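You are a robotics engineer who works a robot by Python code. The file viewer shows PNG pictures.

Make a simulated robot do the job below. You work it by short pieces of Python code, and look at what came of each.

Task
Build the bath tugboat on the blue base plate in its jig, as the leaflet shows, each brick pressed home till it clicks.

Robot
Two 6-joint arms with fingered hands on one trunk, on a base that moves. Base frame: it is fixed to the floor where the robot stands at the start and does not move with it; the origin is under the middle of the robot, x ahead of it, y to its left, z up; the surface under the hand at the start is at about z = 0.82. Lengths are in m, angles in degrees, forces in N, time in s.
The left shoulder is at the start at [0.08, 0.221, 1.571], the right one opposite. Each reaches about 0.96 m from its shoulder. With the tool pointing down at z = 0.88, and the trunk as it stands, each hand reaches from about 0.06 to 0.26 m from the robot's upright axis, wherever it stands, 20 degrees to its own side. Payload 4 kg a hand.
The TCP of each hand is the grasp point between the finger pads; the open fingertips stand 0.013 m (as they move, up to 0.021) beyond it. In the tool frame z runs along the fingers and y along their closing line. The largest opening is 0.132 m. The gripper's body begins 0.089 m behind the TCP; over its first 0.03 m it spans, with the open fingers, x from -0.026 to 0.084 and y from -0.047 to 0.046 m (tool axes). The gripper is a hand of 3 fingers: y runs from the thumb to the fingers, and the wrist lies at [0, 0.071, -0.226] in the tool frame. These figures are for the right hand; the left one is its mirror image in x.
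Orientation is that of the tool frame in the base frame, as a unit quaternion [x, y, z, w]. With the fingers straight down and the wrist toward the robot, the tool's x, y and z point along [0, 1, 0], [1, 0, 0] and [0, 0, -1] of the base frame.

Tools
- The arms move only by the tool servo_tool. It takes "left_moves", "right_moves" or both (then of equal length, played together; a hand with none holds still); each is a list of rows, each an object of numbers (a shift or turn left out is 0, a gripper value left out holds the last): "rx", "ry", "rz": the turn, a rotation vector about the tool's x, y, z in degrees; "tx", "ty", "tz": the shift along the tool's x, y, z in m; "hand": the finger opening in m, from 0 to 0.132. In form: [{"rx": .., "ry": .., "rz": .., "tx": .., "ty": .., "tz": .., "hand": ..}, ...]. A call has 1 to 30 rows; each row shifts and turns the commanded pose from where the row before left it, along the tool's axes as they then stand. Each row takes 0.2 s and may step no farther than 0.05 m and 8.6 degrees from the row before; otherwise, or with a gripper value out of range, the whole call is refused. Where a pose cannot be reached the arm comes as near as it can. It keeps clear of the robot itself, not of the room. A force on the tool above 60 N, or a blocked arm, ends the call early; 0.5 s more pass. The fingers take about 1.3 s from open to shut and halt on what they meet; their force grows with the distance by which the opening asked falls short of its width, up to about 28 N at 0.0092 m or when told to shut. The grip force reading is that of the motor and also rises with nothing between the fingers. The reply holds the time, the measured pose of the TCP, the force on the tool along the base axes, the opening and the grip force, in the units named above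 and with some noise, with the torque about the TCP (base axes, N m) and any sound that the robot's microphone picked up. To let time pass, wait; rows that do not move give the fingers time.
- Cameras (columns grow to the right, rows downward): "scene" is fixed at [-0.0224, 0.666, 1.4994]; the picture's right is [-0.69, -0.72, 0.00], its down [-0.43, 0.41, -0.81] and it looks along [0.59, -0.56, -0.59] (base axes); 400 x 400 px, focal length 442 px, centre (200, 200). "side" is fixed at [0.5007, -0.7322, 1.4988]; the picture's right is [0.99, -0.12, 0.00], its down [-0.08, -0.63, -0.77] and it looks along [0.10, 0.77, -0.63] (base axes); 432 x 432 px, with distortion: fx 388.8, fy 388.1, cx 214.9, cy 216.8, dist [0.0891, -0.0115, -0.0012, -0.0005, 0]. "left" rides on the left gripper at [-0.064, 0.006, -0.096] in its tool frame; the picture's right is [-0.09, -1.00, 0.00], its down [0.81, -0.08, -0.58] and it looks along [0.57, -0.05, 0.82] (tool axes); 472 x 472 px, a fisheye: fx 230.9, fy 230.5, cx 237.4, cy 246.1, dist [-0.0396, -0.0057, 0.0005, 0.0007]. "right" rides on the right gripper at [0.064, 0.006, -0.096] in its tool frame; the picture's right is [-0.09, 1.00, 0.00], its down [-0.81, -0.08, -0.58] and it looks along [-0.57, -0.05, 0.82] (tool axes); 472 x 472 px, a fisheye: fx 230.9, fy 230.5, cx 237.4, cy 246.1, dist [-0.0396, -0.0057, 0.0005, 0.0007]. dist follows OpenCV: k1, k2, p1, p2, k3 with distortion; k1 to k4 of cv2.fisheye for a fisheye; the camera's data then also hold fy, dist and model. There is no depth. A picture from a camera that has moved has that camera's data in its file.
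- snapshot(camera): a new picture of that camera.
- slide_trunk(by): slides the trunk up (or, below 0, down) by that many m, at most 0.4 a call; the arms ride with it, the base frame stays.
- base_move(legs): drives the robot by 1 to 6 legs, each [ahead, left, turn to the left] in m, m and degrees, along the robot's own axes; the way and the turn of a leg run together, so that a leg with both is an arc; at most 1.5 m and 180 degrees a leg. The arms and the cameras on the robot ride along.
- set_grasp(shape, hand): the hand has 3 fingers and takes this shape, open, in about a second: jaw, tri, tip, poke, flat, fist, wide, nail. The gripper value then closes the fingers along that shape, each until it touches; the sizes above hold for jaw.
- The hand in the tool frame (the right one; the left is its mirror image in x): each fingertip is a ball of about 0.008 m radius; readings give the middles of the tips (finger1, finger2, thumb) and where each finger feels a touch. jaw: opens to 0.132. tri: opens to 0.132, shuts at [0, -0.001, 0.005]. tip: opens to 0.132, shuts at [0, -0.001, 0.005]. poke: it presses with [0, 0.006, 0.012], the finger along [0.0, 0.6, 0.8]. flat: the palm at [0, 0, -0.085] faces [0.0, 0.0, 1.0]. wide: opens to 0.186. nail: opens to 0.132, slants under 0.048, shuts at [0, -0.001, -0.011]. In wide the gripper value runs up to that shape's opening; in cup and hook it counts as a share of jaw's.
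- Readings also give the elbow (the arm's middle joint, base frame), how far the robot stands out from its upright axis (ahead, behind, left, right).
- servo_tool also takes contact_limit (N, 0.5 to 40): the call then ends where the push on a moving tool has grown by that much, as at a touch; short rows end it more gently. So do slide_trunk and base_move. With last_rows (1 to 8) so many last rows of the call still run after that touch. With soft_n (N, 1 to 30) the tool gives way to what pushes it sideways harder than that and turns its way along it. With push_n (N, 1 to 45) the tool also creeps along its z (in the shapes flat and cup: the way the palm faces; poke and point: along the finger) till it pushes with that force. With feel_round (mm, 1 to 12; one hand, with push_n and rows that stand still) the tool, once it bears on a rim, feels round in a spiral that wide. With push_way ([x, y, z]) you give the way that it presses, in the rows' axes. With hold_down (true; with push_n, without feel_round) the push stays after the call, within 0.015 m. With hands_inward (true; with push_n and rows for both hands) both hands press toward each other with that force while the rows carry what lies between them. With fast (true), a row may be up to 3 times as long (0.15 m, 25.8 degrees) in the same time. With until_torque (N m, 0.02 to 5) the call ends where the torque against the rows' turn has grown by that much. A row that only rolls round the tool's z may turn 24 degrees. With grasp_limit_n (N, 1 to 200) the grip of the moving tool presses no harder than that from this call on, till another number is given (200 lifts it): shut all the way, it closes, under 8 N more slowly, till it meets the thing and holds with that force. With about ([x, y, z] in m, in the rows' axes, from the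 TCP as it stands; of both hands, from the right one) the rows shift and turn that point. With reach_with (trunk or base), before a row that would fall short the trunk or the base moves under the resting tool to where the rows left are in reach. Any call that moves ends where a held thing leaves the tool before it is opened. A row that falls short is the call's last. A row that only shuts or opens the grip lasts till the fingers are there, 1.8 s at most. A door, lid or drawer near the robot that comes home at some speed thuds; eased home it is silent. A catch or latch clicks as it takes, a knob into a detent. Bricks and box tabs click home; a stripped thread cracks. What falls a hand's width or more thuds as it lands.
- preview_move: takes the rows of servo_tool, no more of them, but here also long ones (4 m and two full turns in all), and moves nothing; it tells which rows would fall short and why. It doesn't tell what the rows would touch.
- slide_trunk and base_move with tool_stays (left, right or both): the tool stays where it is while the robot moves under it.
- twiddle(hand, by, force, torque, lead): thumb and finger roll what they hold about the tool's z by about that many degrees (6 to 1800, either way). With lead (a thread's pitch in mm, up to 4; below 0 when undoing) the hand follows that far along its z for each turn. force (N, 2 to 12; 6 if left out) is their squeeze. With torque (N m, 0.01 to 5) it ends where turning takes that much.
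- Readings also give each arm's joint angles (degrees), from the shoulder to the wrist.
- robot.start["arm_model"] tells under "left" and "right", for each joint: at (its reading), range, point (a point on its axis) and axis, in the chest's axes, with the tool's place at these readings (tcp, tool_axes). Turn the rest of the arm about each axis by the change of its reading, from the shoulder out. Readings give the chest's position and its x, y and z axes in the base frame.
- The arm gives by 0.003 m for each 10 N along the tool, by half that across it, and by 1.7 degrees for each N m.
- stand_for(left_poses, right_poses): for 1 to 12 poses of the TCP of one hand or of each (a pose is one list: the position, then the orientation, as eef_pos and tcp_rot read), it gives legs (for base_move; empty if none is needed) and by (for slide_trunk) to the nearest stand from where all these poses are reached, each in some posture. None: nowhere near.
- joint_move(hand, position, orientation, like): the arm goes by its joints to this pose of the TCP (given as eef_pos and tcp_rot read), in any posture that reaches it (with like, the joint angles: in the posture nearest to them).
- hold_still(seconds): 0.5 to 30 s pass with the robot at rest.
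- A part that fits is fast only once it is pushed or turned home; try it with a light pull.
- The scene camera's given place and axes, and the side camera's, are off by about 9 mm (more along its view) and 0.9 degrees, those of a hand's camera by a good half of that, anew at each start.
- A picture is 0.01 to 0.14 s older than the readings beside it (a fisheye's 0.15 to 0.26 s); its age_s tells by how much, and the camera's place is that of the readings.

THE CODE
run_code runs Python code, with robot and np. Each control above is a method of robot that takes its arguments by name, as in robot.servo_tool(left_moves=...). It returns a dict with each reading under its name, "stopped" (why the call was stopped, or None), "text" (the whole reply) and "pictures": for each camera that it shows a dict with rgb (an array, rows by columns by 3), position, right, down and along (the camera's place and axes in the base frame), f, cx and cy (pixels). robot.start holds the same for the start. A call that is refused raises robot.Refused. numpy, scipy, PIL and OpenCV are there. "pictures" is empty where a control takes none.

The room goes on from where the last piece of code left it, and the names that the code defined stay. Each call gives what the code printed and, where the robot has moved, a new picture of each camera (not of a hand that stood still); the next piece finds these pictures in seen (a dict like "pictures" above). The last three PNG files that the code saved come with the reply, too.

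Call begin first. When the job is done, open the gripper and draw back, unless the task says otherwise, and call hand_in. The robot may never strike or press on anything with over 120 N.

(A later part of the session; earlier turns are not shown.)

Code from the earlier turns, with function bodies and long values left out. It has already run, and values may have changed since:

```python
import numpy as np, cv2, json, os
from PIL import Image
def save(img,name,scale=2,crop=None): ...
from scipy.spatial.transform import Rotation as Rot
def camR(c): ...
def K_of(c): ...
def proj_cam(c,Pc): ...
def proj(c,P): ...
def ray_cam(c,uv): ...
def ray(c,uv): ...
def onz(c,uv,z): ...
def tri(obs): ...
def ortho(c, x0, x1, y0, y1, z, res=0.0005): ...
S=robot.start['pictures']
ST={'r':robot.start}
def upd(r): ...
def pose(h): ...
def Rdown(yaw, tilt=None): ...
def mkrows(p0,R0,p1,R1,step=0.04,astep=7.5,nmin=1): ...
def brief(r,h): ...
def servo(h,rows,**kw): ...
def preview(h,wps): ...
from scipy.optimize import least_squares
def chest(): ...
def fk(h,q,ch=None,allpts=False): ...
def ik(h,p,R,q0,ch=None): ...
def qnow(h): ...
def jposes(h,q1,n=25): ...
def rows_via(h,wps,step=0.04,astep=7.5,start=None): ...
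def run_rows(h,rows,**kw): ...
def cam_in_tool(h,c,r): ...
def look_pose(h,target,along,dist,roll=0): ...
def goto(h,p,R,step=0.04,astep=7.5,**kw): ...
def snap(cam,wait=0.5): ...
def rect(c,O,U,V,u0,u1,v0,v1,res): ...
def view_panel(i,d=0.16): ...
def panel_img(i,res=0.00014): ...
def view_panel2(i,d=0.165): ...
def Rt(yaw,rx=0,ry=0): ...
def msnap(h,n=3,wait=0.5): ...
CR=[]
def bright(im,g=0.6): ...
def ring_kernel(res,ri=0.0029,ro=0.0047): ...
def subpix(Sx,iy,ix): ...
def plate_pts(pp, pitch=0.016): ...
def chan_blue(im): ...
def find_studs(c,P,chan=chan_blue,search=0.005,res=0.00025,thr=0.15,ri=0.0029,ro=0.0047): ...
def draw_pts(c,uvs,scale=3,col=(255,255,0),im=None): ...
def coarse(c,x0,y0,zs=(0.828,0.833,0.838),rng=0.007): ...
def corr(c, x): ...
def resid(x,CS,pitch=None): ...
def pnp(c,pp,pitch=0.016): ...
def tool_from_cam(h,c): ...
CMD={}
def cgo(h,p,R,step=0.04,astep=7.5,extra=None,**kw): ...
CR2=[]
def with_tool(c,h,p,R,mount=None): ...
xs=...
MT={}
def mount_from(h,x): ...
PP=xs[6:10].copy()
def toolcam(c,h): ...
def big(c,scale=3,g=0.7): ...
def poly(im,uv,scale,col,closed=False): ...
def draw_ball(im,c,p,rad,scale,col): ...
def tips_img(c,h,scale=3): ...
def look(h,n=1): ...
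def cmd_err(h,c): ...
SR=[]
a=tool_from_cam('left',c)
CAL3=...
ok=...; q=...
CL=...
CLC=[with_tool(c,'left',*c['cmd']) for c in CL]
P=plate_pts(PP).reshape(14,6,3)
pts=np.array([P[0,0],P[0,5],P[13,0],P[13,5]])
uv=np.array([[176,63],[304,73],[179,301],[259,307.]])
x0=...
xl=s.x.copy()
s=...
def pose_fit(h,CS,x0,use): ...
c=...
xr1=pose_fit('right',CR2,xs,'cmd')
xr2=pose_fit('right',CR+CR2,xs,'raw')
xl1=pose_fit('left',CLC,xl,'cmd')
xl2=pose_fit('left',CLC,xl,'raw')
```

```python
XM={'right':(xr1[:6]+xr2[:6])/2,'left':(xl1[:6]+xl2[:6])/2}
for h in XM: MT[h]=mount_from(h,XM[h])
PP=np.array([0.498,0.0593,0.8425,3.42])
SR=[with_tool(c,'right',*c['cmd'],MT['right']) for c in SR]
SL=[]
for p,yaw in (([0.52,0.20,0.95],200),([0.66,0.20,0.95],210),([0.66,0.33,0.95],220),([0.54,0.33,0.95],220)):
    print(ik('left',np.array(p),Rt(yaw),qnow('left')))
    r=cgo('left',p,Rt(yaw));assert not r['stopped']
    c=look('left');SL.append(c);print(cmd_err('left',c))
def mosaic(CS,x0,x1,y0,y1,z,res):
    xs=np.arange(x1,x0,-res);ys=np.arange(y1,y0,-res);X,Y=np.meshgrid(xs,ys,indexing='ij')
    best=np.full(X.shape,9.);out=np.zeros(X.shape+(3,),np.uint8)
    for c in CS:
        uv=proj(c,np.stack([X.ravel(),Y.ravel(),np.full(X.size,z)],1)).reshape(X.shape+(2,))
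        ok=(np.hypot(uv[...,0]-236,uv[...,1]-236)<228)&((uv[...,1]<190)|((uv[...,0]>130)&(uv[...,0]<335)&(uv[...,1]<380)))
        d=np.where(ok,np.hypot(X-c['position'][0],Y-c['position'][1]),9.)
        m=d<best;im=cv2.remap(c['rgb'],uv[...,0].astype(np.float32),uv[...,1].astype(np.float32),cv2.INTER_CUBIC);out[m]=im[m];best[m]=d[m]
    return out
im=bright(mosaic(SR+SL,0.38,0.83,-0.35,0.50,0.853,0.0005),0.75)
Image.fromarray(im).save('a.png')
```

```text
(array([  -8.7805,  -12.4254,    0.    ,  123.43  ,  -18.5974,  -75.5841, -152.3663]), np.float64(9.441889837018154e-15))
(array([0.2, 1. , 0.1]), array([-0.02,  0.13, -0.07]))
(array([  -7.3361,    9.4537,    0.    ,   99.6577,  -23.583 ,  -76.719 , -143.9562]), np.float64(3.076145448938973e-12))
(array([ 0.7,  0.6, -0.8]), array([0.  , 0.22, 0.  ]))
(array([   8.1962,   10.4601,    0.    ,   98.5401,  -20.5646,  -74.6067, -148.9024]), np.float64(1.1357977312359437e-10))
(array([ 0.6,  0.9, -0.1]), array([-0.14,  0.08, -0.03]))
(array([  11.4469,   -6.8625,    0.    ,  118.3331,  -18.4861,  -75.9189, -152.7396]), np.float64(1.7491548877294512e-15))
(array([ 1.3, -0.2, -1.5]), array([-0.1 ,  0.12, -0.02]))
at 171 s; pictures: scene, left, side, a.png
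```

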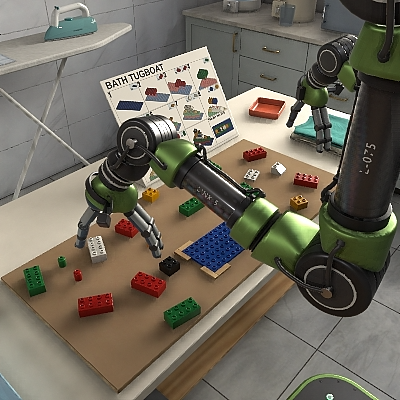

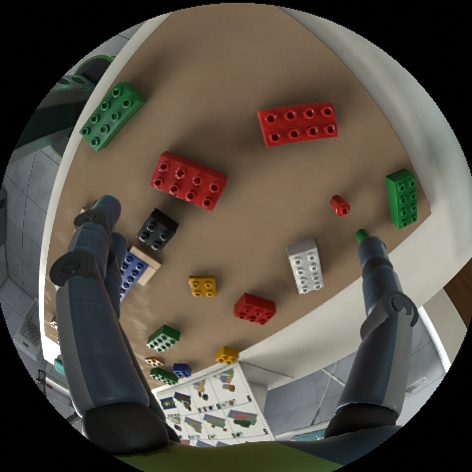

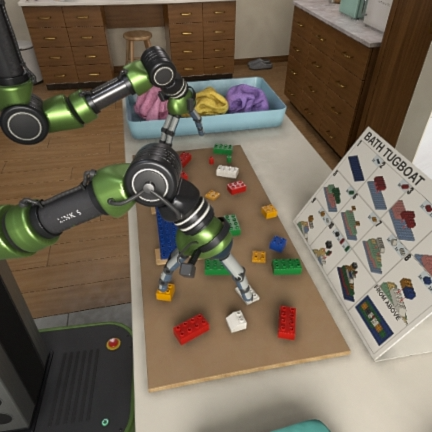

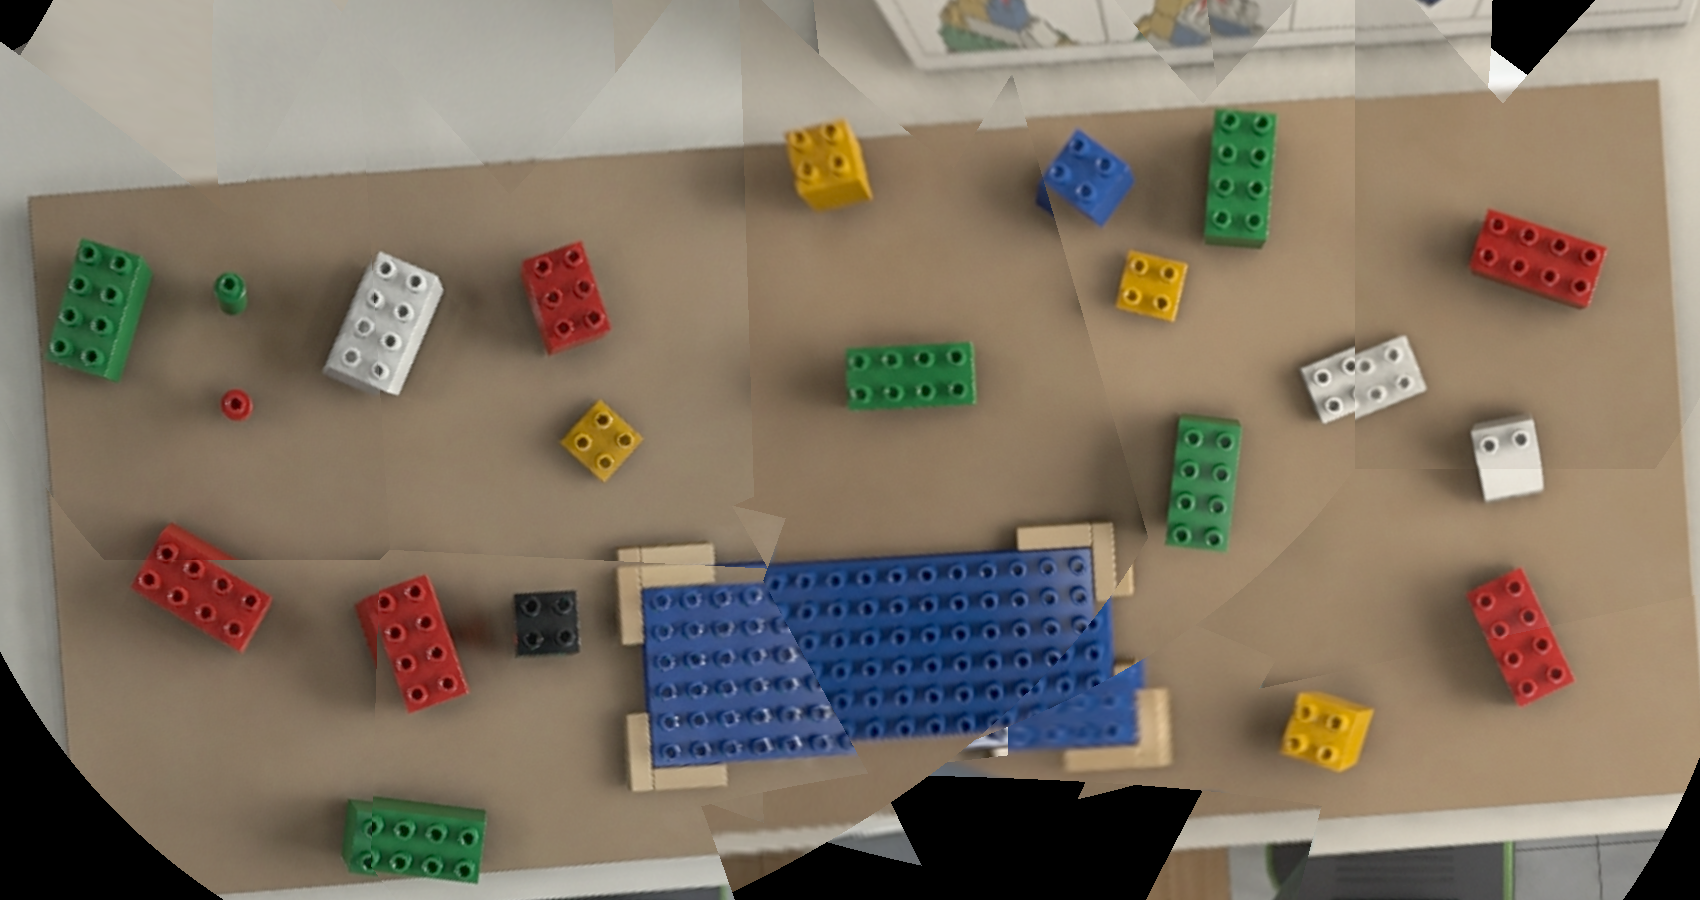

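```python
from scipy.ndimage import map_coordinates, gaussian_filter
PIT=0.016;HB=0.0192;HP=0.0064;HS=0.0040;ZB=0.832
def Rz(d): return Rot.from_euler('z',d,degrees=True).as_matrix()
BR={}
def addb(n,col,row,yaw,nx,ny,colr,kind='brick'):
    BR[n]=dict(n=n,p=np.array([0.83-row*0.0005,0.5-col*0.0005,ZB]),R=Rz(yaw),nx=nx,ny=ny,col=colr,kind=kind)
for a in [('Ga',90,305,-17,4,2,'g'),('W',383,319,-21.5,4,2,'w'),('R3',569,292,20,3,2,'r'),('Pa',604,441,47,2,2,'y','plate'),('Ra',201,597,60,4,2,'r'),('Rb',420,643,20,4,2,'r'),('K',547,622,1,2,2,'k'),('Gb',420,848,84,4,2,'g'),('Ya',819,149,11,2,2,'y'),('Gc',909,375,93,4,2,'g'),('B',1082,167,-35,2,2,'b'),('Pb',1151,284,-12,2,2,'y','plate'),('Gd',1242,171,-5,4,2,'g'),('Ge',1202,488,-7,4,2,'g'),('WP',1368,380,107,3,2,'w','plate'),('S',1508,458,9,2,2,'w','slope'),('Rc',1538,256,72,4,2,'r'),('Rd',1520,637,26,4,2,'r'),('Yb',1315,733,-17,2,2,'y'),('Lg',229,287,0,1,1,'g','round'),('Lr',236,404,0,1,1,'r','round')]: addb(*a)
def hgt(b): return HP if b['kind']=='plate' else HB
def studs_of(b):
    xs=(np.arange(b['nx'])-(b['nx']-1)/2)*PIT;ys=(np.arange(b['ny'])-(b['ny']-1)/2)*PIT
    if b['kind']=='slope': xs=xs[1:]
    return np.array([[x,y,hgt(b)+HS] for x in xs for y in ys])
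def edges_of(b):
    # list of (a,b,n1,n2)
    l=b['nx']*PIT/2-0.0001;w=b['ny']*PIT/2-0.0001;H=hgt(b);E=[];A=np.array
    if b['kind']=='round':
        t=np.linspace(0,2*np.pi,17)
        for t0,t1 in zip(t[:-1],t[1:]):
            n=A([np.cos((t0+t1)/2),np.sin((t0+t1)/2),0]);n0=A([np.cos(t0-0.196),np.sin(t0-0.196),0])
            a=A([l*np.cos(t0),l*np.sin(t0),0]);c=A([l*np.cos(t1),l*np.sin(t1),0])
            E+=[(a,c,n,A([0,0,-1.])),(a+[0,0,H],c+[0,0,H],n,A([0,0,1.])),(a,a+[0,0,H],n,n0,'sil')]
        return E
    prof=[(-l,0),(l,0),(l,H),(-l,H)] if b['kind']!='slope' else [(-l,0),(l,0),(l,H),(0,H),(-l,0.0034)]
    m=len(prof);N=[]
    for k in range(m):
        d=A(prof[(k+1)%m])-A(prof[k]);n=A([d[1],0,-d[0]]);N.append(n/np.linalg.norm(n))
    for k in range(m):
        a,c=prof[k],prof[(k+1)%m]
        for s in (-1,1): E.append((A([a[0],s*w,a[1]]),A([c[0],s*w,c[1]]),N[k],A([0,s,0.])))
        E.append((A([a[0],-w,a[1]]),A([a[0],w,a[1]]),N[k],N[k-1]))
    return E
def seg_dist_ray(o,D,T,a,b):
    # min distance of rays (o, unit D, length T) to the segment a-b (sampled)
    best=np.full(len(D),9.)
    for s in np.linspace(0,1,7):
        q=a+(b-a)*s-o;t=np.clip(D@q,0,T);best=np.minimum(best,np.linalg.norm(q-D*t[:,None],axis=1))
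    return best
def finger_caps(c):
    h=c['h'];R=camR(c)@MT[h][1].T;p=c['position']-R@MT[h][0];caps=[]
    nail=c['r'][h+'_shape']=='nail'
    for t in c['r'][h+'_fingertips']:
        t=np.array(t);s=np.sign(t[1]) or 1;k=np.array([t[0],s*(0.062 if abs(t[1])<0.045 else abs(t[1])+0.015)+s*0.008*nail,-0.045]);m=t+(k-t)*0.45+np.array([0,s*0.002,0.002])
        caps+=[(p+R@t,p+R@m,0.0100),(p+R@m,p+R@k,0.0125),(p+R@k,p+R@np.array([t[0],s*0.035,-0.085]),0.016)]
    return caps
def visible(c,P,others=()):
    o=c['position'];D=P-o;T=np.linalg.norm(D,axis=1);D=D/T[:,None];uv=proj(c,P)
    ok=(np.hypot(uv[:,0]-236,uv[:,1]-236)<226)&(uv[:,1]<385)
    if c.get('h') in('left','right'):
        for a,b,rad in finger_caps(c): ok&=seg_dist_ray(o,D,T,a,b)>rad
    for b in others:
        oo=b['R'].T@(o-b['p']);DD=D@b['R'];lo=np.array([-b['nx']*PIT/2,-b['ny']*PIT/2,0])-[0.0003,0.0003,0];hi=np.array([b['nx']*PIT/2+.0003,b['ny']*PIT/2+.0003,hgt(b)+HS*0.5])
        with np.errstate(divide='ignore',invalid='ignore'):
            t0=(lo-oo)/DD;t1=(hi-oo)/DD
        tn=np.minimum(t0,t1).max(1);tf=np.maximum(t0,t1).min(1);ok&=~((tn<tf)&(tn<T-0.001)&(tf>0))
    return ok
def edge_samples(c,b,others=(),ds=0.002):
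    o=b['R'].T@(c['position']-b['p']);Q=[];Tn=[];W=[]
    for e in edges_of(b):
        a,d,n1,n2=e[:4];v=o-(a+d)/2;v/=np.linalg.norm(v);f1,f2=n1@v,n2@v
        if max(f1,f2)<=0: continue
        sil=min(f1,f2)<=0
        if len(e)>4 and not sil: continue
        if not sil and min(f1,f2)<0.12: continue
        L=np.linalg.norm(d-a);n=max(1,int(round((L-0.002)/ds)))
        for s in (np.arange(n)+.5)/n:
            if L>0.006: s=(0.0015+s*(L-0.003))/L
            Q.append(a+(d-a)*s);Tn.append((d-a)/L);W.append(1 if sil else 0.5)
    Q=np.array(Q);Tn=np.array(Tn);W=np.array(W)
    D=Q-o;T=np.linalg.norm(D,axis=1);D/=T[:,None];ok=np.ones(len(Q),bool)
    for s in studs_of(b):
        for zz in (HS,HS*0.6,HS*0.2):
            t=(hgt(b)+zz-o[2])/D[:,2];q=o+D*t[:,None];ok&=~((np.hypot(q[:,0]-s[0],q[:,1]-s[1])<0.0056)&(t<T))
    ok&=visible(c,b['p']+Q@b['R'].T,others)
    return Q[ok],Tn[ok],W[ok]
def feat(c):
    if 'feat' not in c: c['feat']=gaussian_filter(np.sqrt(c['rgb'].astype(float)+4),(0.4,0.4,0))
    return c['feat']
def edge_meas(c,b,rad,others=()):
    Q,Tn,W=edge_samples(c,b,others)
    if len(Q)==0: return Q,np.zeros((0,2)),np.zeros((0,2)),W
    P=b['p']+Q@b['R'].T;uv=proj(c,P);t=proj(c,P+Tn@b['R'].T*1e-4)-uv;t/=np.linalg.norm(t,axis=1,keepdims=True);n=np.stack([-t[:,1],t[:,0]],1)
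    s=np.arange(-rad-0.75,rad+0.76,0.25);F=feat(c);pr=0
    for dt in (-1,0,1):
        xy=uv[:,None]+n[:,None]*s[None,:,None]+t[:,None]*dt
        pr=pr+np.stack([map_coordinates(F[...,k],[xy[...,1],xy[...,0]],order=3 if False else 1) for k in range(3)],-1)/3
    g=pr[:,4:]-pr[:,:-4];ss=s[2:-2]
    gm=g.mean(-1,keepdims=True);G=np.sqrt((gm[...,0]**2)*1.0+3*((g-gm)**2).sum(-1))
    G=gaussian_filter(G,(0,1.0));k=(G*np.exp(-0.5*(ss/(rad*1.2))**2)).argmax(1)
    ii=np.arange(len(Q))
    for it in range(3):
        kk=np.clip(k,1,len(ss)-2);k=kk+(G[ii,kk+1]>G[ii,kk]).astype(int)-((G[ii,kk-1]>G[ii,kk])&(G[ii,kk+1]<=G[ii,kk])).astype(int)
    ok=(k>0)&(k<len(ss)-1);k=np.clip(k,1,len(ss)-2);a,m,d=G[ii,k-1],G[ii,k],G[ii,k+1]
    off=ss[k]+0.25*np.clip(0.5*(a-d)/np.minimum(a-2*m+d,-1e-9),-1,1);ok&=m>0.35
    return Q[ok],(uv+n*off[:,None])[ok],n[ok],(W*np.minimum(m/1.2,1))[ok]
CH={'b':chan_blue,'r':lambda im:np.log(np.maximum(im[...,0].astype(np.float32)-0.7*im[...,1],0)+15),'g':lambda im:np.log(np.maximum(im[...,1].astype(np.float32)-0.7*im[...,0],0)+15),'y':lambda im:np.log(np.maximum(im[...,0].astype(np.float32)-0.7*im[...,2],0)+15),'w':lambda im:np.log(im.astype(np.float32).mean(-1)+15),'k':lambda im:np.log(np.minimum(im.astype(np.float32).mean(-1),70)+8)}
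def stud_meas(c,b,search,others=()):
    Q=studs_of(b);P=b['p']+Q@b['R'].T
    ok=visible(c,P,others)
    for d in ([.004,0,0],[-.004,0,0],[0,.004,0],[0,-.004,0]): ok&=visible(c,P+d,others)
    Q,P=Q[ok],P[ok];f=find_studs(c,P,CH[b['col']],search=search,thr=0.12)
    return Q[[s[0] for s in f]].reshape(-1,3),np.array([s[1] for s in f]).reshape(-1,2)
def apply6(b,x):
    d=dict(b);cen=np.array([0,0,hgt(b)*0.6]);R=Rot.from_rotvec(x[3:6]).as_matrix()@b['R'];d['R']=R;d['p']=b['p']+b['R']@cen-R@cen+x[:3];return d
def fit(CS,b,sig=(0.01,0.01,0.003,0.003,0.003,0.3),rads=(5,3,2,1.5),others=(),wst=2.0,verbose=True):
    b0=dict(b);x=np.zeros(6);sig=np.array(sig)
    for rad in rads:
        bb=apply6(b0,x);Ms=[(c,edge_meas(c,bb,rad,others),stud_meas(c,bb,max(0.0012,rad*0.0008),others)) for c in CS]
        def f(x):
            bb=apply6(b0,x);o=[]
            for c,(Q,uv,n,W),(Qs,us) in Ms:
                if len(Q): o.append(((proj(c,bb['p']+Q@bb['R'].T)-uv)*n).sum(1)*W)
                if len(Qs): o.append((proj(c,bb['p']+Qs@bb['R'].T)-us).ravel()*wst)
            o.append(x/sig*0.5);return np.concatenate(o)
        def loss(z):
            k=(0.25*rad)**2;r=np.stack([k*np.log1p(z/k),1/(1+z/k),-1/k/(1+z/k)**2]);r[:,-6:]=np.stack([z[-6:],np.ones(6),np.zeros(6)]);return r
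        s=least_squares(f,x,loss=loss,x_scale=[1e-3]*3+[3e-2]*3);x=s.x
    bb=apply6(b0,x);bb['M']=Ms;bb['res']=float(np.median(np.abs(s.fun[:-6]))) if len(s.fun)>6 else 9
    bb['nm']=(sum(len(m[1][0]) for m in Ms),sum(len(m[2][0]) for m in Ms))
    if verbose: print(bb['n'],bb['p'],'yaw %.1f'%yaw_of(bb),'up',np.round(np.degrees(bb['R'][:2,2]),1),'res %.2f'%bb['res'],bb['nm'])
    return bb
def yaw_of(b): return np.degrees(np.arctan2(b['R'][1,0],b['R'][0,0]))
def draw_b(im,c,b,scale,col=(255,255,0),off=(0,0),meas=True):
    o=b['R'].T@(c['position']-b['p']);off=np.array(off)
    for e in edges_of(b):
        a,d,n1,n2=e[:4];v=o-(a+d)/2
        if max(n1@v,n2@v)<=0 or (len(e)>4 and min(n1@v,n2@v)>0): continue
        poly(im,proj(c,b['p']+np.linspace(a,d,8)@b['R'].T)-off,scale,col)
    t=np.linspace(0,2*np.pi,20)
    for s in studs_of(b): poly(im,proj(c,b['p']+(s+0.0047*np.stack([np.cos(t),np.sin(t),0*t],1))@b['R'].T)-off,scale,col)
    if meas:
        for cc,em,sm in b.get('M',[]):
            if cc['rgb'] is c['rgb']: draw_pts(None,em[1]-off,scale,(0,255,255),im);draw_pts(None,sm[1]-off,scale,(255,0,255),im)
def crop_b(c,bs,half=45,scale=5,cen=None,meas=True,cols=None):
    if cen is None: cen=proj(c,bs[0]['p']+[0,0,0.01])[0]
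    u0,v0=np.clip(np.round(cen).astype(int)-half,0,472-2*half)
    im=cv2.resize(bright(c['rgb'][v0:v0+2*half,u0:u0+2*half],0.7),None,fx=scale,fy=scale,interpolation=cv2.INTER_CUBIC)
    for k,b in enumerate(bs): draw_b(im,c,b,scale,col=(cols[k] if cols else (255,255,0)),off=(u0,v0),meas=meas)
    return im
def best_views(b,CS,n=3):
    sc=[]
    for c in CS:
        if visible(c,b['p']+studs_of(b)@b['R'].T).all(): sc.append((np.linalg.norm(c['position']-b['p']),len(sc),c))
    return [s[2] for s in sorted(sc)[:n]]
ims=[]
for n,b in BR.items():
    V=best_views(b,SR+SL);bb=fit(V,b);BR[n]=bb;ims.append(crop_b(V[0],[bb],40,4))
Image.fromarray(np.vstack([np.hstack(ims[i:i+5]) for i in (0,5,10,15)])).save('a.png')
```

```text
Traceback (most recent call last):
  File "code31", line 147, in <module>
    V=best_views(b,SR+SL);bb=fit(V,b);BR[n]=bb;ims.append(crop_b(V[0],[bb],40,4))
                             ~~~^^^^^
  File "code31", line 108, in fit
    bb=apply6(b0,x);Ms=[(c,edge_meas(c,bb,rad,others),stud_meas(c,bb,max(0.0012,rad*0.0008),others)) for c in CS]
                                                      ~~~~~~~~~^^^^^^^^^^^^^^^^^^^^^^^^^^^^^^^^^^^^
  File "code31", line 101, in stud_meas
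    Q,P=Q[ok],P[ok];f=find_studs(c,P,CH[b['col']],search=search,thr=0.12)
                      ~~~~~~~~~~^^^^^^^^^^^^^^^^^^^^^^^^^^^^^^^^^^^^^^^^^
  File "code19", line 27, in find_studs
    Sx=cv2.matchTemplate(pat,K,cv2.TM_CCORR)
cv2.error: OpenCV(4.12.0) /io/opencv/modules/imgproc/src/templmatch.cpp:1168: error: (-215:Assertion failed) (depth == CV_8U || depth == CV_32F) && type == _templ.type() && _img.dims() <= 2 in function 'matchTemplate'
at 171 s; pictures: none, as the robot has not moved
```

```python
CH={k:(lambda im,f=f:f(im).astype(np.float32)) for k,f in CH.items()}
ims=[]
for n,b in BR.items():
    V=best_views(b,SR+SL);bb=fit(V,b);BR[n]=bb;ims.append(crop_b(V[0],[bb],40,4))
Image.fromarray(np.vstack([np.hstack(ims[i:i+5]) for i in (0,5,10,15)])).save('a.png')
```

```text
Ga [0.6775 0.455  0.8313] yaw -17.2 up [0.1 0. ] res 0.24 (280, 14)
W [0.6698 0.3088 0.8326] yaw -23.3 up [-0.  -0.1] res 0.21 (379, 24)
R3 [0.6832 0.2167 0.8338] yaw 18.5 up [-0.  0.] res 0.32 (366, 12)
Pa [0.609  0.196  0.8332] yaw 49.6 up [-0.  0.] res 0.55 (188, 9)
Ra [0.5347 0.3997 0.8312] yaw 60.0 up [-0.1 -0. ] res 0.16 (241, 15)
Rb [0.5069 0.2914 0.831 ] yaw 19.5 up [-0. -0.] res 0.18 (328, 16)
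K [0.5175 0.2264 0.8317] yaw 3.4 up [-0.  0.] res 0.31 (216, 8)
Gb [0.4043 0.2911 0.8311] yaw 82.8 up [ 0. -0.] res 0.09 (162, 8)
Ya [0.7532 0.0898 0.8334] yaw 13.9 up [-0.  0.] res 0.36 (284, 4)
Gc [0.6426 0.0453 0.8327] yaw 93.4 up [-0.2 -0.1] res 0.34 (361, 19)
B [ 0.7438 -0.0417  0.8334] yaw -35.0 up [ 0. -0.] res 0.38 (231, 4)
Pb [ 0.6898 -0.0734  0.8291] yaw -13.8 up [ 0. -0.] res 0.39 (188, 6)
Gd [ 0.7436 -0.1196  0.8332] yaw -4.6 up [ 0.1 -0.1] res 0.35 (414, 11)
Ge [ 0.587  -0.1012  0.8331] yaw -6.8 up [-0. -0.] res 0.28 (399, 9)
WP [ 0.6393 -0.1819  0.8332] yaw 111.8 up [ 0. -0.] res 0.20 (308, 17)
S [ 0.6015 -0.254   0.8331] yaw 10.8 up [0.1 0. ] res 0.22 (247, 6)
Rc [ 0.7024 -0.2692  0.8315] yaw 71.8 up [-0.2 -0. ] res 0.37 (376, 19)
Rd [ 0.5114 -0.2598  0.8298] yaw 25.5 up [ 0. -0.] res 0.25 (184, 16)
Yb [ 0.463  -0.1572  0.8297] yaw -17.5 up [0. 0.] res 0.37 (216, 6)
Lg [0.6876 0.3855 0.8309] yaw 40.9 up [-0.  0.] res 0.16 (39, 1)
Lr [0.6284 0.383  0.8311] yaw -33.3 up [-0. -0.] res 0.14 (69, 1)
at 171 s; pictures: a.png
```

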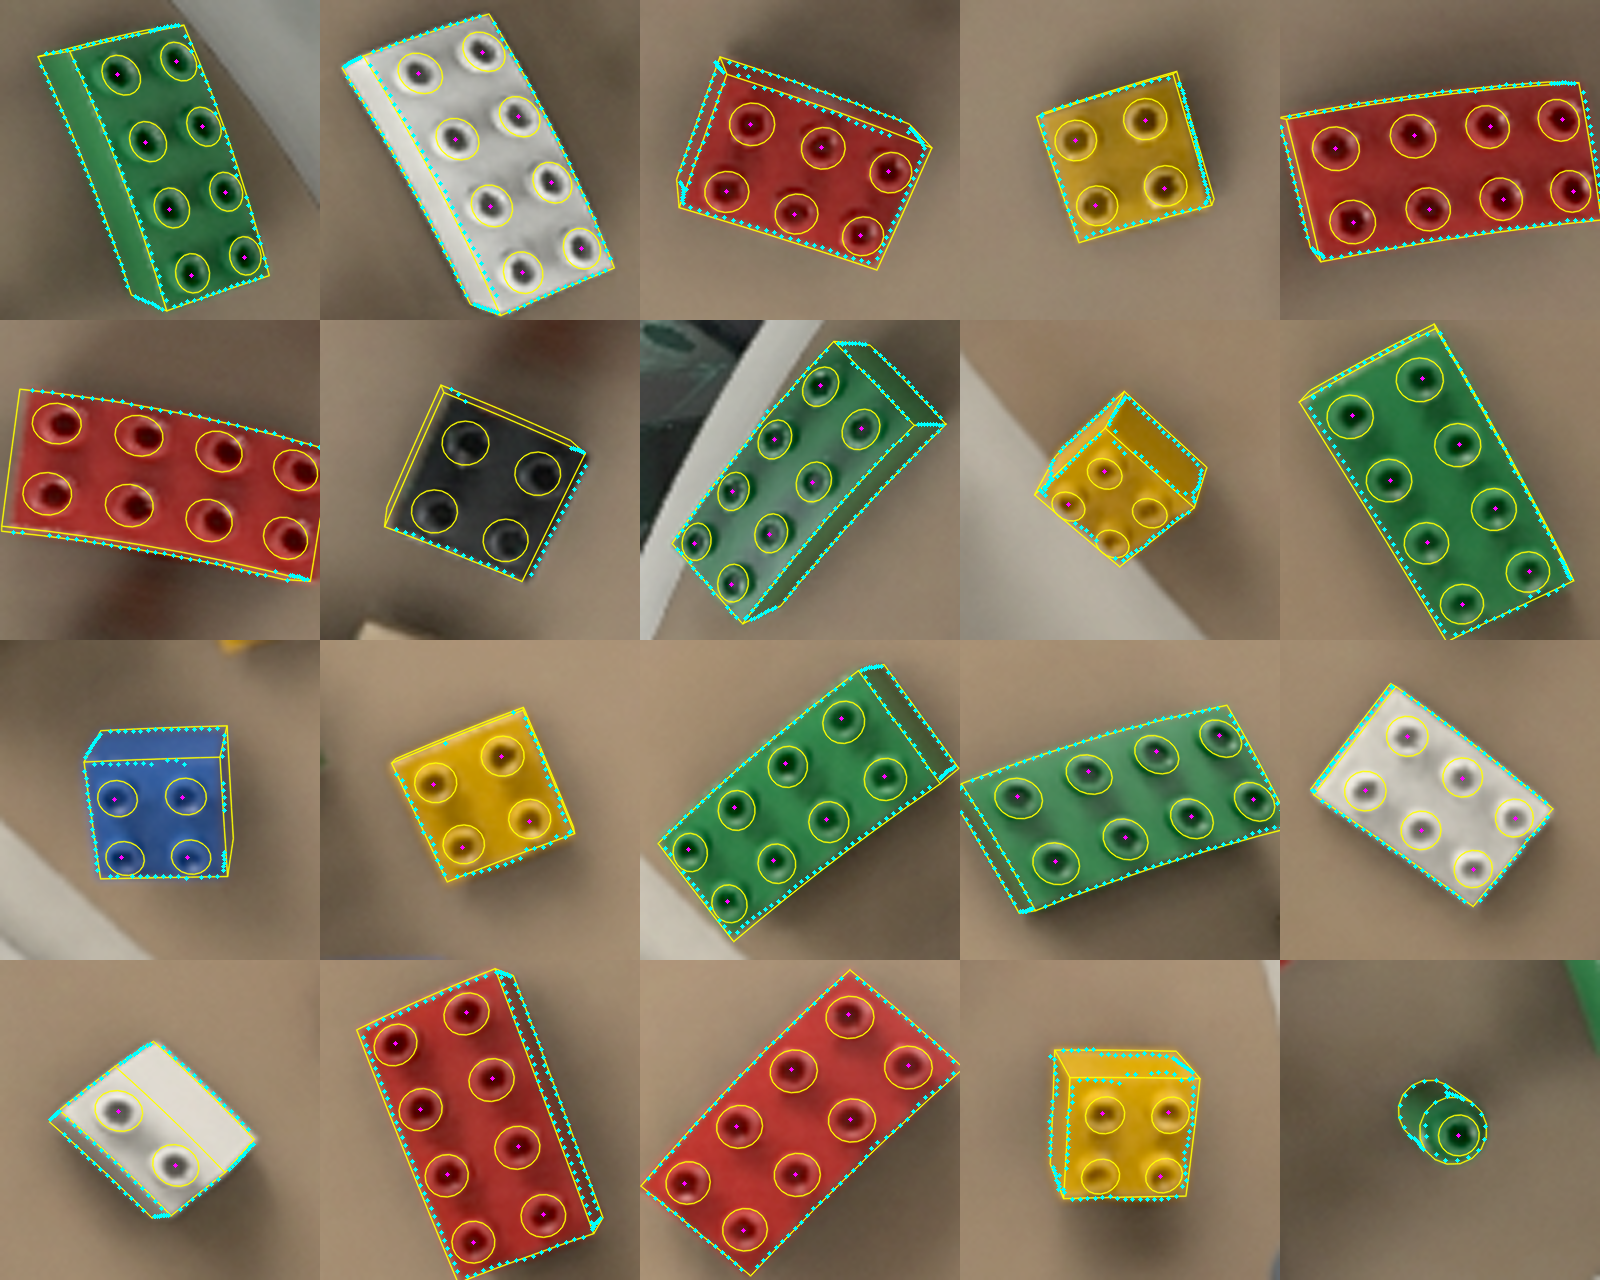

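```python
def feat(c):
    if 'feat2' not in c: c['feat2']=gaussian_filter(c['rgb'].astype(float)**0.85/7.5,(0.4,0.4,0))
    return c['feat2']
ZB=0.8316;HS=0.0045
for n,b in BR.items():
    b['p'][2]=ZB;b['R']=Rz(yaw_of(b));b.pop('M',None)
for n in ('Pa','Pb'):
    BR[n]['p'][2]=ZB
def chk(h,wps,q=None):
    q=qnow(h) if q is None else q;p0,R0=CMD[h];ok=True
    for p,R in wps:
        p=np.array(p,float);rv=Rot.from_matrix(R0.T@R).as_rotvec();n=int(max(1,np.linalg.norm(p-p0)/0.08,np.linalg.norm(rv)/0.35))+1
        for t in np.linspace(0,1,n+1)[1:]:
            q,e=ik(h,p0+(p-p0)*t,R0@Rot.from_rotvec(rv*t).as_matrix(),q)
            if e>1e-3 or abs(q[6])>170 or abs(q[5])>113.5 or q[3]<14 or q[3]>145: ok=False;print('  limit',h,np.round(p0+(p-p0)*t,3),np.round(q),round(e,3))
        p0,R0=p,R
    return ok
def go(h,p,R,**kw):
    assert chk(h,[(p,R)]),'reach'
    r=cgo(h,p,R,**kw)
    assert not r['stopped'],r['stopped']
    return r
def hand(h,o,**kw):
    r=servo(h,[{'hand':o}],**kw);return r
def near_yaw(y,ref,mod=180): return ref+((y-ref+mod/2)%mod-mod/2)
TABLE_SIG=(0.01,0.01,0.0007,0.001,0.001,0.3)
def hover(h,n,yaw,opening,dz=0.055,ztravel=0.93,mod=90):
    b=BR[n];p,R=CMD[h]
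    if p[2]<ztravel: go(h,[p[0],p[1],ztravel],R)
    go(h,[b['p'][0],b['p'][1],ztravel],Rt(yaw),extra={'hand':opening})
    go(h,[b['p'][0],b['p'][1],ZB+dz],Rt(yaw))
    c=look(h);print('cmd err',cmd_err(h,c))
    b0=dict(b);b0['p']=np.array([b['p'][0],b['p'][1],ZB]);b0['R']=Rz(yaw_of(b))
    bb=fit([c],b0,TABLE_SIG);BR[n]=bb
    Image.fromarray(crop_b(c,[bb],90,5)).save('a.png');return c
c=hover('left','Ra',240,0.086)
```

```text
cmd err (array([ 0.8, -0.6, -0.4]), array([-0.06, -0.01, -0.07]))
Ra [0.5347 0.3997 0.8316] yaw 60.0 up [0. 0.] res 9.00 (0, 0)
at 174 s; pictures: scene, left, side, a.png
```

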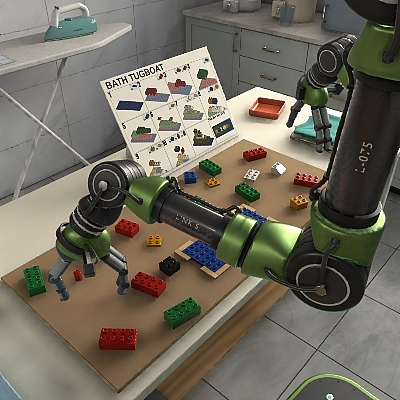

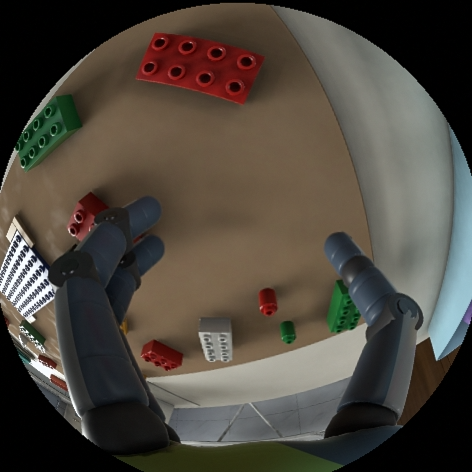

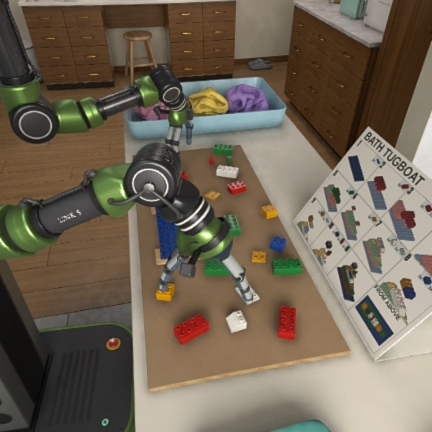

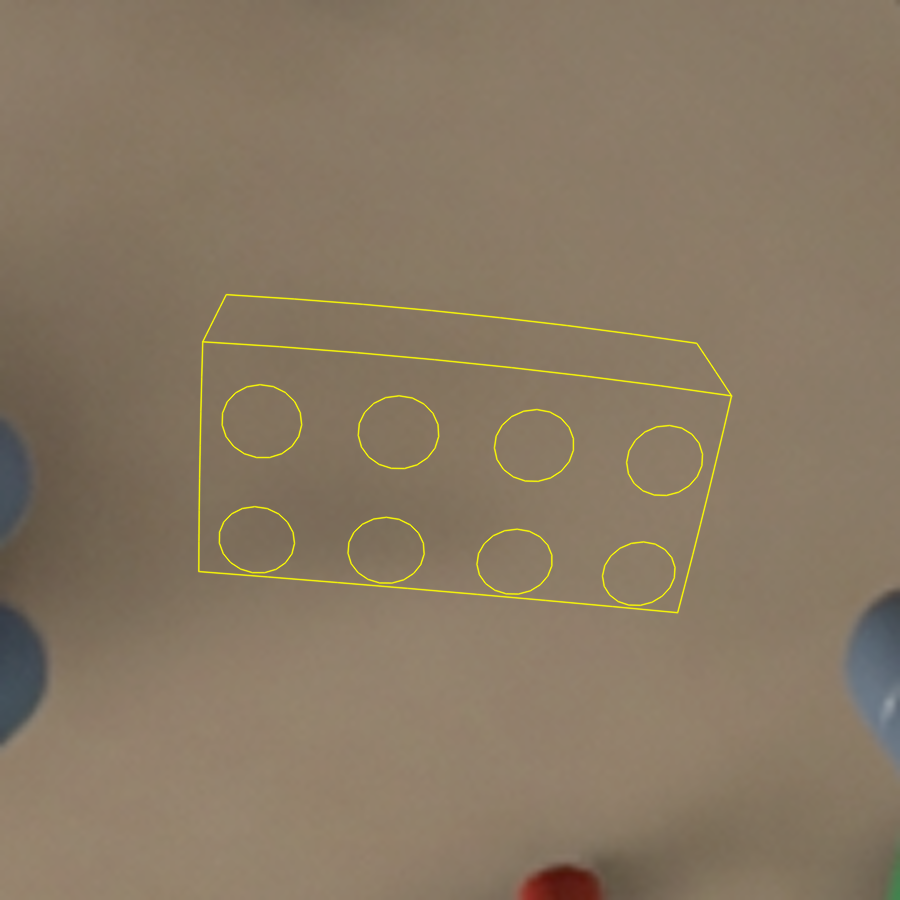

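```python
print(ST['r']['text'])
q=onz(c,[[198,68]],ZB+HB+HS)[0];a=onz(c,[[154,55],[243,74]],ZB+HB+HS);d=a[1]-a[0];print(q,np.degrees(np.arctan2(d[1],d[0])))
b0=dict(BR['Ra']);b0['p']=np.array([q[0],q[1],ZB]);b0['R']=Rz(np.degrees(np.arctan2(d[1],d[0])))
bb=fit([c],b0,TABLE_SIG);BR['Ra']=bb
im=big(c,3)
for n,b in BR.items():
    if np.linalg.norm(b['p']-c['position'])<0.4: draw_b(im,c,b,3)
Image.fromarray(im).save('a.png')
Image.fromarray(np.hstack([cv2.resize(x['rgb'][200:400,0:250],None,fx=3,fy=3,interpolation=cv2.INTER_CUBIC) for x in (S['scene'],seen['scene'])])).save('b.png')
```

```text
time: 174.1
left_eef_pos: [0.5353, 0.4004, 0.8864]
left_tcp_rot: [0.966, -0.258, 0.0, -0.001]
left_force: [-0.7, -0.7, -0.1]
left_mean force: [-0.21, -0.42, 0.19]
left_torque: [0.05, 0.01, -0.02]
left_opening: 0.086
left_grip_force: 0.0
left_shape: jaw
left_fingertips: [[-0.0119, 0.0508, 0.0046], [0.0112, 0.0504, 0.0045], [0.0003, -0.0525, 0.0042]]
left_joint angles: [19.7, -4.9, 0.0, 105.9, -26.2, -70.4, -137.6]
left_elbow: [0.1777, 0.226, 1.0844]
right_eef_pos: [0.5424, -0.27, 0.9685]
right_tcp_rot: [-0.577, 0.817, 0.001, 0.001]
right_force: [0.3, 0.3, 0.4]
right_mean force: [0.13, -0.09, 0.15]
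right_torque: [-0.02, 0.0, -0.02]
right_opening: 0.132
right_grip_force: 0.1
right_shape: jaw
right_fingertips: [[0.0117, 0.0744, 0.0047], [-0.0124, 0.0739, 0.0044], [0.0003, -0.075, 0.0044]]
right_joint angles: [5.1, -8.9, 0.0, 123.8, -9.3, -76.1, -166.4]
right_elbow: [0.1488, -0.2213, 1.0864]
trunk travel left (down, up): [-0.714, 0.126]
robot x, y, heading: [0.0879, 0.0005, 0.3]
stands out: [0.537, 0.29, 0.472, 0.356]
chest position: [0.0933, 0.0, 1.462]
chest axes: [[1.0, 0.0, -0.0015], [0.0, 1.0, -0.0002], [0.0015, 0.0002, 1.0]]
[0.4449 0.4123 0.8553] 45.618810193802005
Ra [0.4439 0.4095 0.8322] yaw 44.6 up [0. 0.] res 0.14 (47, 0)
at 174 s; pictures: a.png, b.png
```

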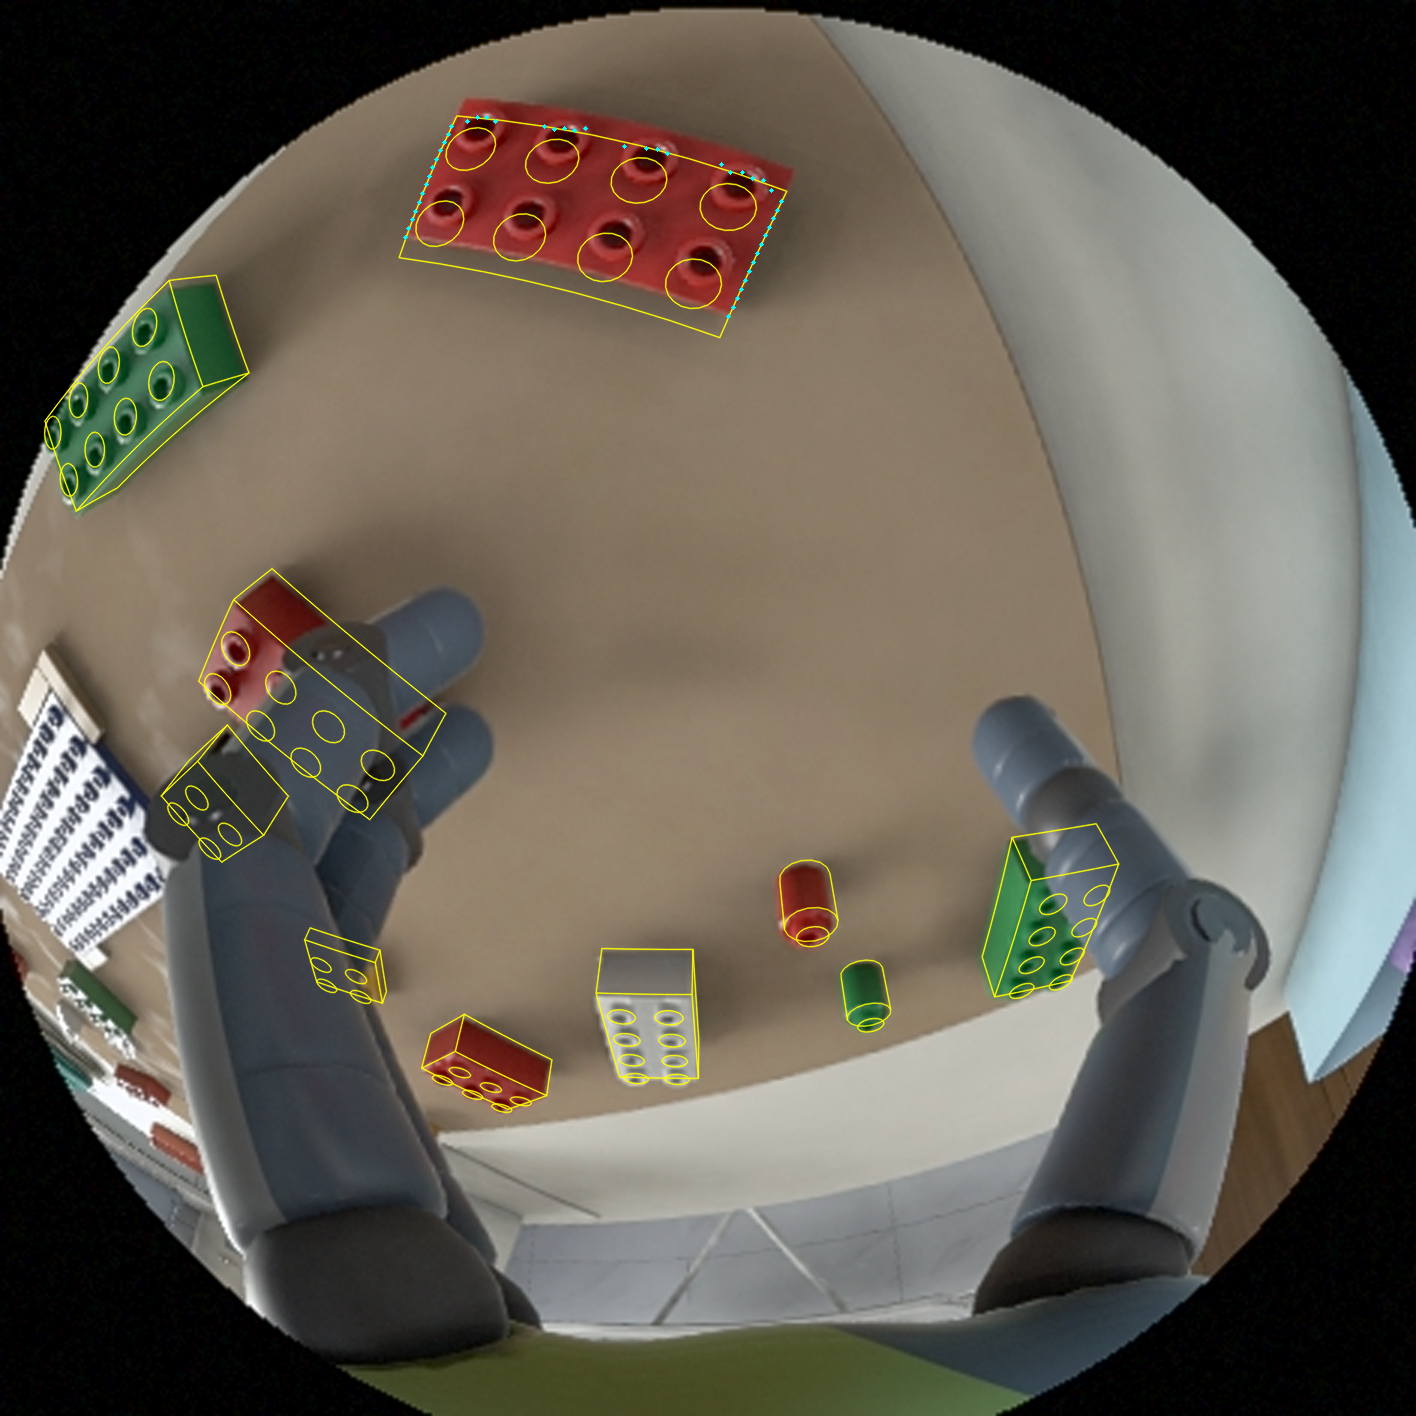

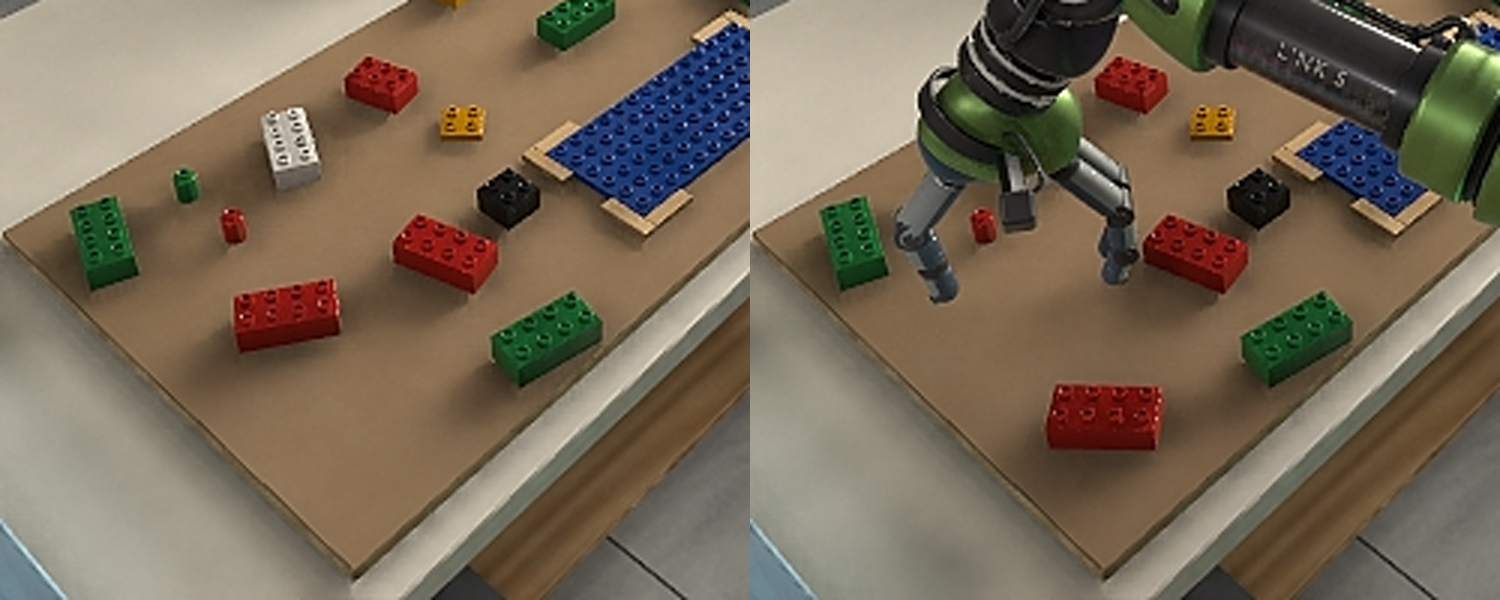

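```python
STD=set(robot.start.keys())
def upd(r):
    ST['r']=r
    for k in r:
        if k not in STD and 'mean force' not in k: print('   [%s] %s'%(k,r[k]))
    return r
b0=dict(BR['Ra']);b0['p']=np.array([0.4415,0.4125,ZB]);b0['R']=Rz(45)
bb=fit([c],b0,TABLE_SIG,rads=(9,6,4,2,1.5));BR['Ra']=bb
def hover(h,n,yaw,opening,dz=0.055,ztravel=0.93,rads=(8,5,3,2,1.5)):
    b=BR[n];p,R=CMD[h]
    if p[2]<ztravel-0.001: go(h,[p[0],p[1],ztravel],R)
    go(h,[b['p'][0],b['p'][1],ztravel],Rt(yaw),extra={'hand':opening})
    go(h,[b['p'][0],b['p'][1],ZB+dz],Rt(yaw))
    c=look(h);print('cmd err',cmd_err(h,c))
    b0=dict(b);b0['p']=np.array([b['p'][0],b['p'][1],ZB]);b0['R']=Rz(yaw_of(b))
    bb=fit([c],b0,TABLE_SIG,rads=rads);BR[n]=bb
    Image.fromarray(crop_b(c,[bb],90,5)).save('a.png');return c
c=hover('left','Ra',180+yaw_of(bb),0.086);print(qnow('left'))
```

```text
Ra [0.4406 0.4128 0.8322] yaw 45.0 up [0. 0.] res 0.08 (110, 8)
   [left joints allow a turn about the tool's z of] [20.0, -60.0]
   [left joints allow a turn about the tool's z of] [0.0, -80.0]
   [left joints allow a turn about the tool's z of] [0.0, -90.0]
cmd err (array([ 1.4,  0.8, -0.7]), array([-0.08,  0.15,  0.2 ]))
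Ra [0.441  0.4124 0.8315] yaw 44.8 up [-0. -0.] res 0.12 (130, 8)
[  32.8  -18.2    0.   117.7   -9.1  -60.6 -166. ]
at 178 s; pictures: scene, left, side, a.png
```

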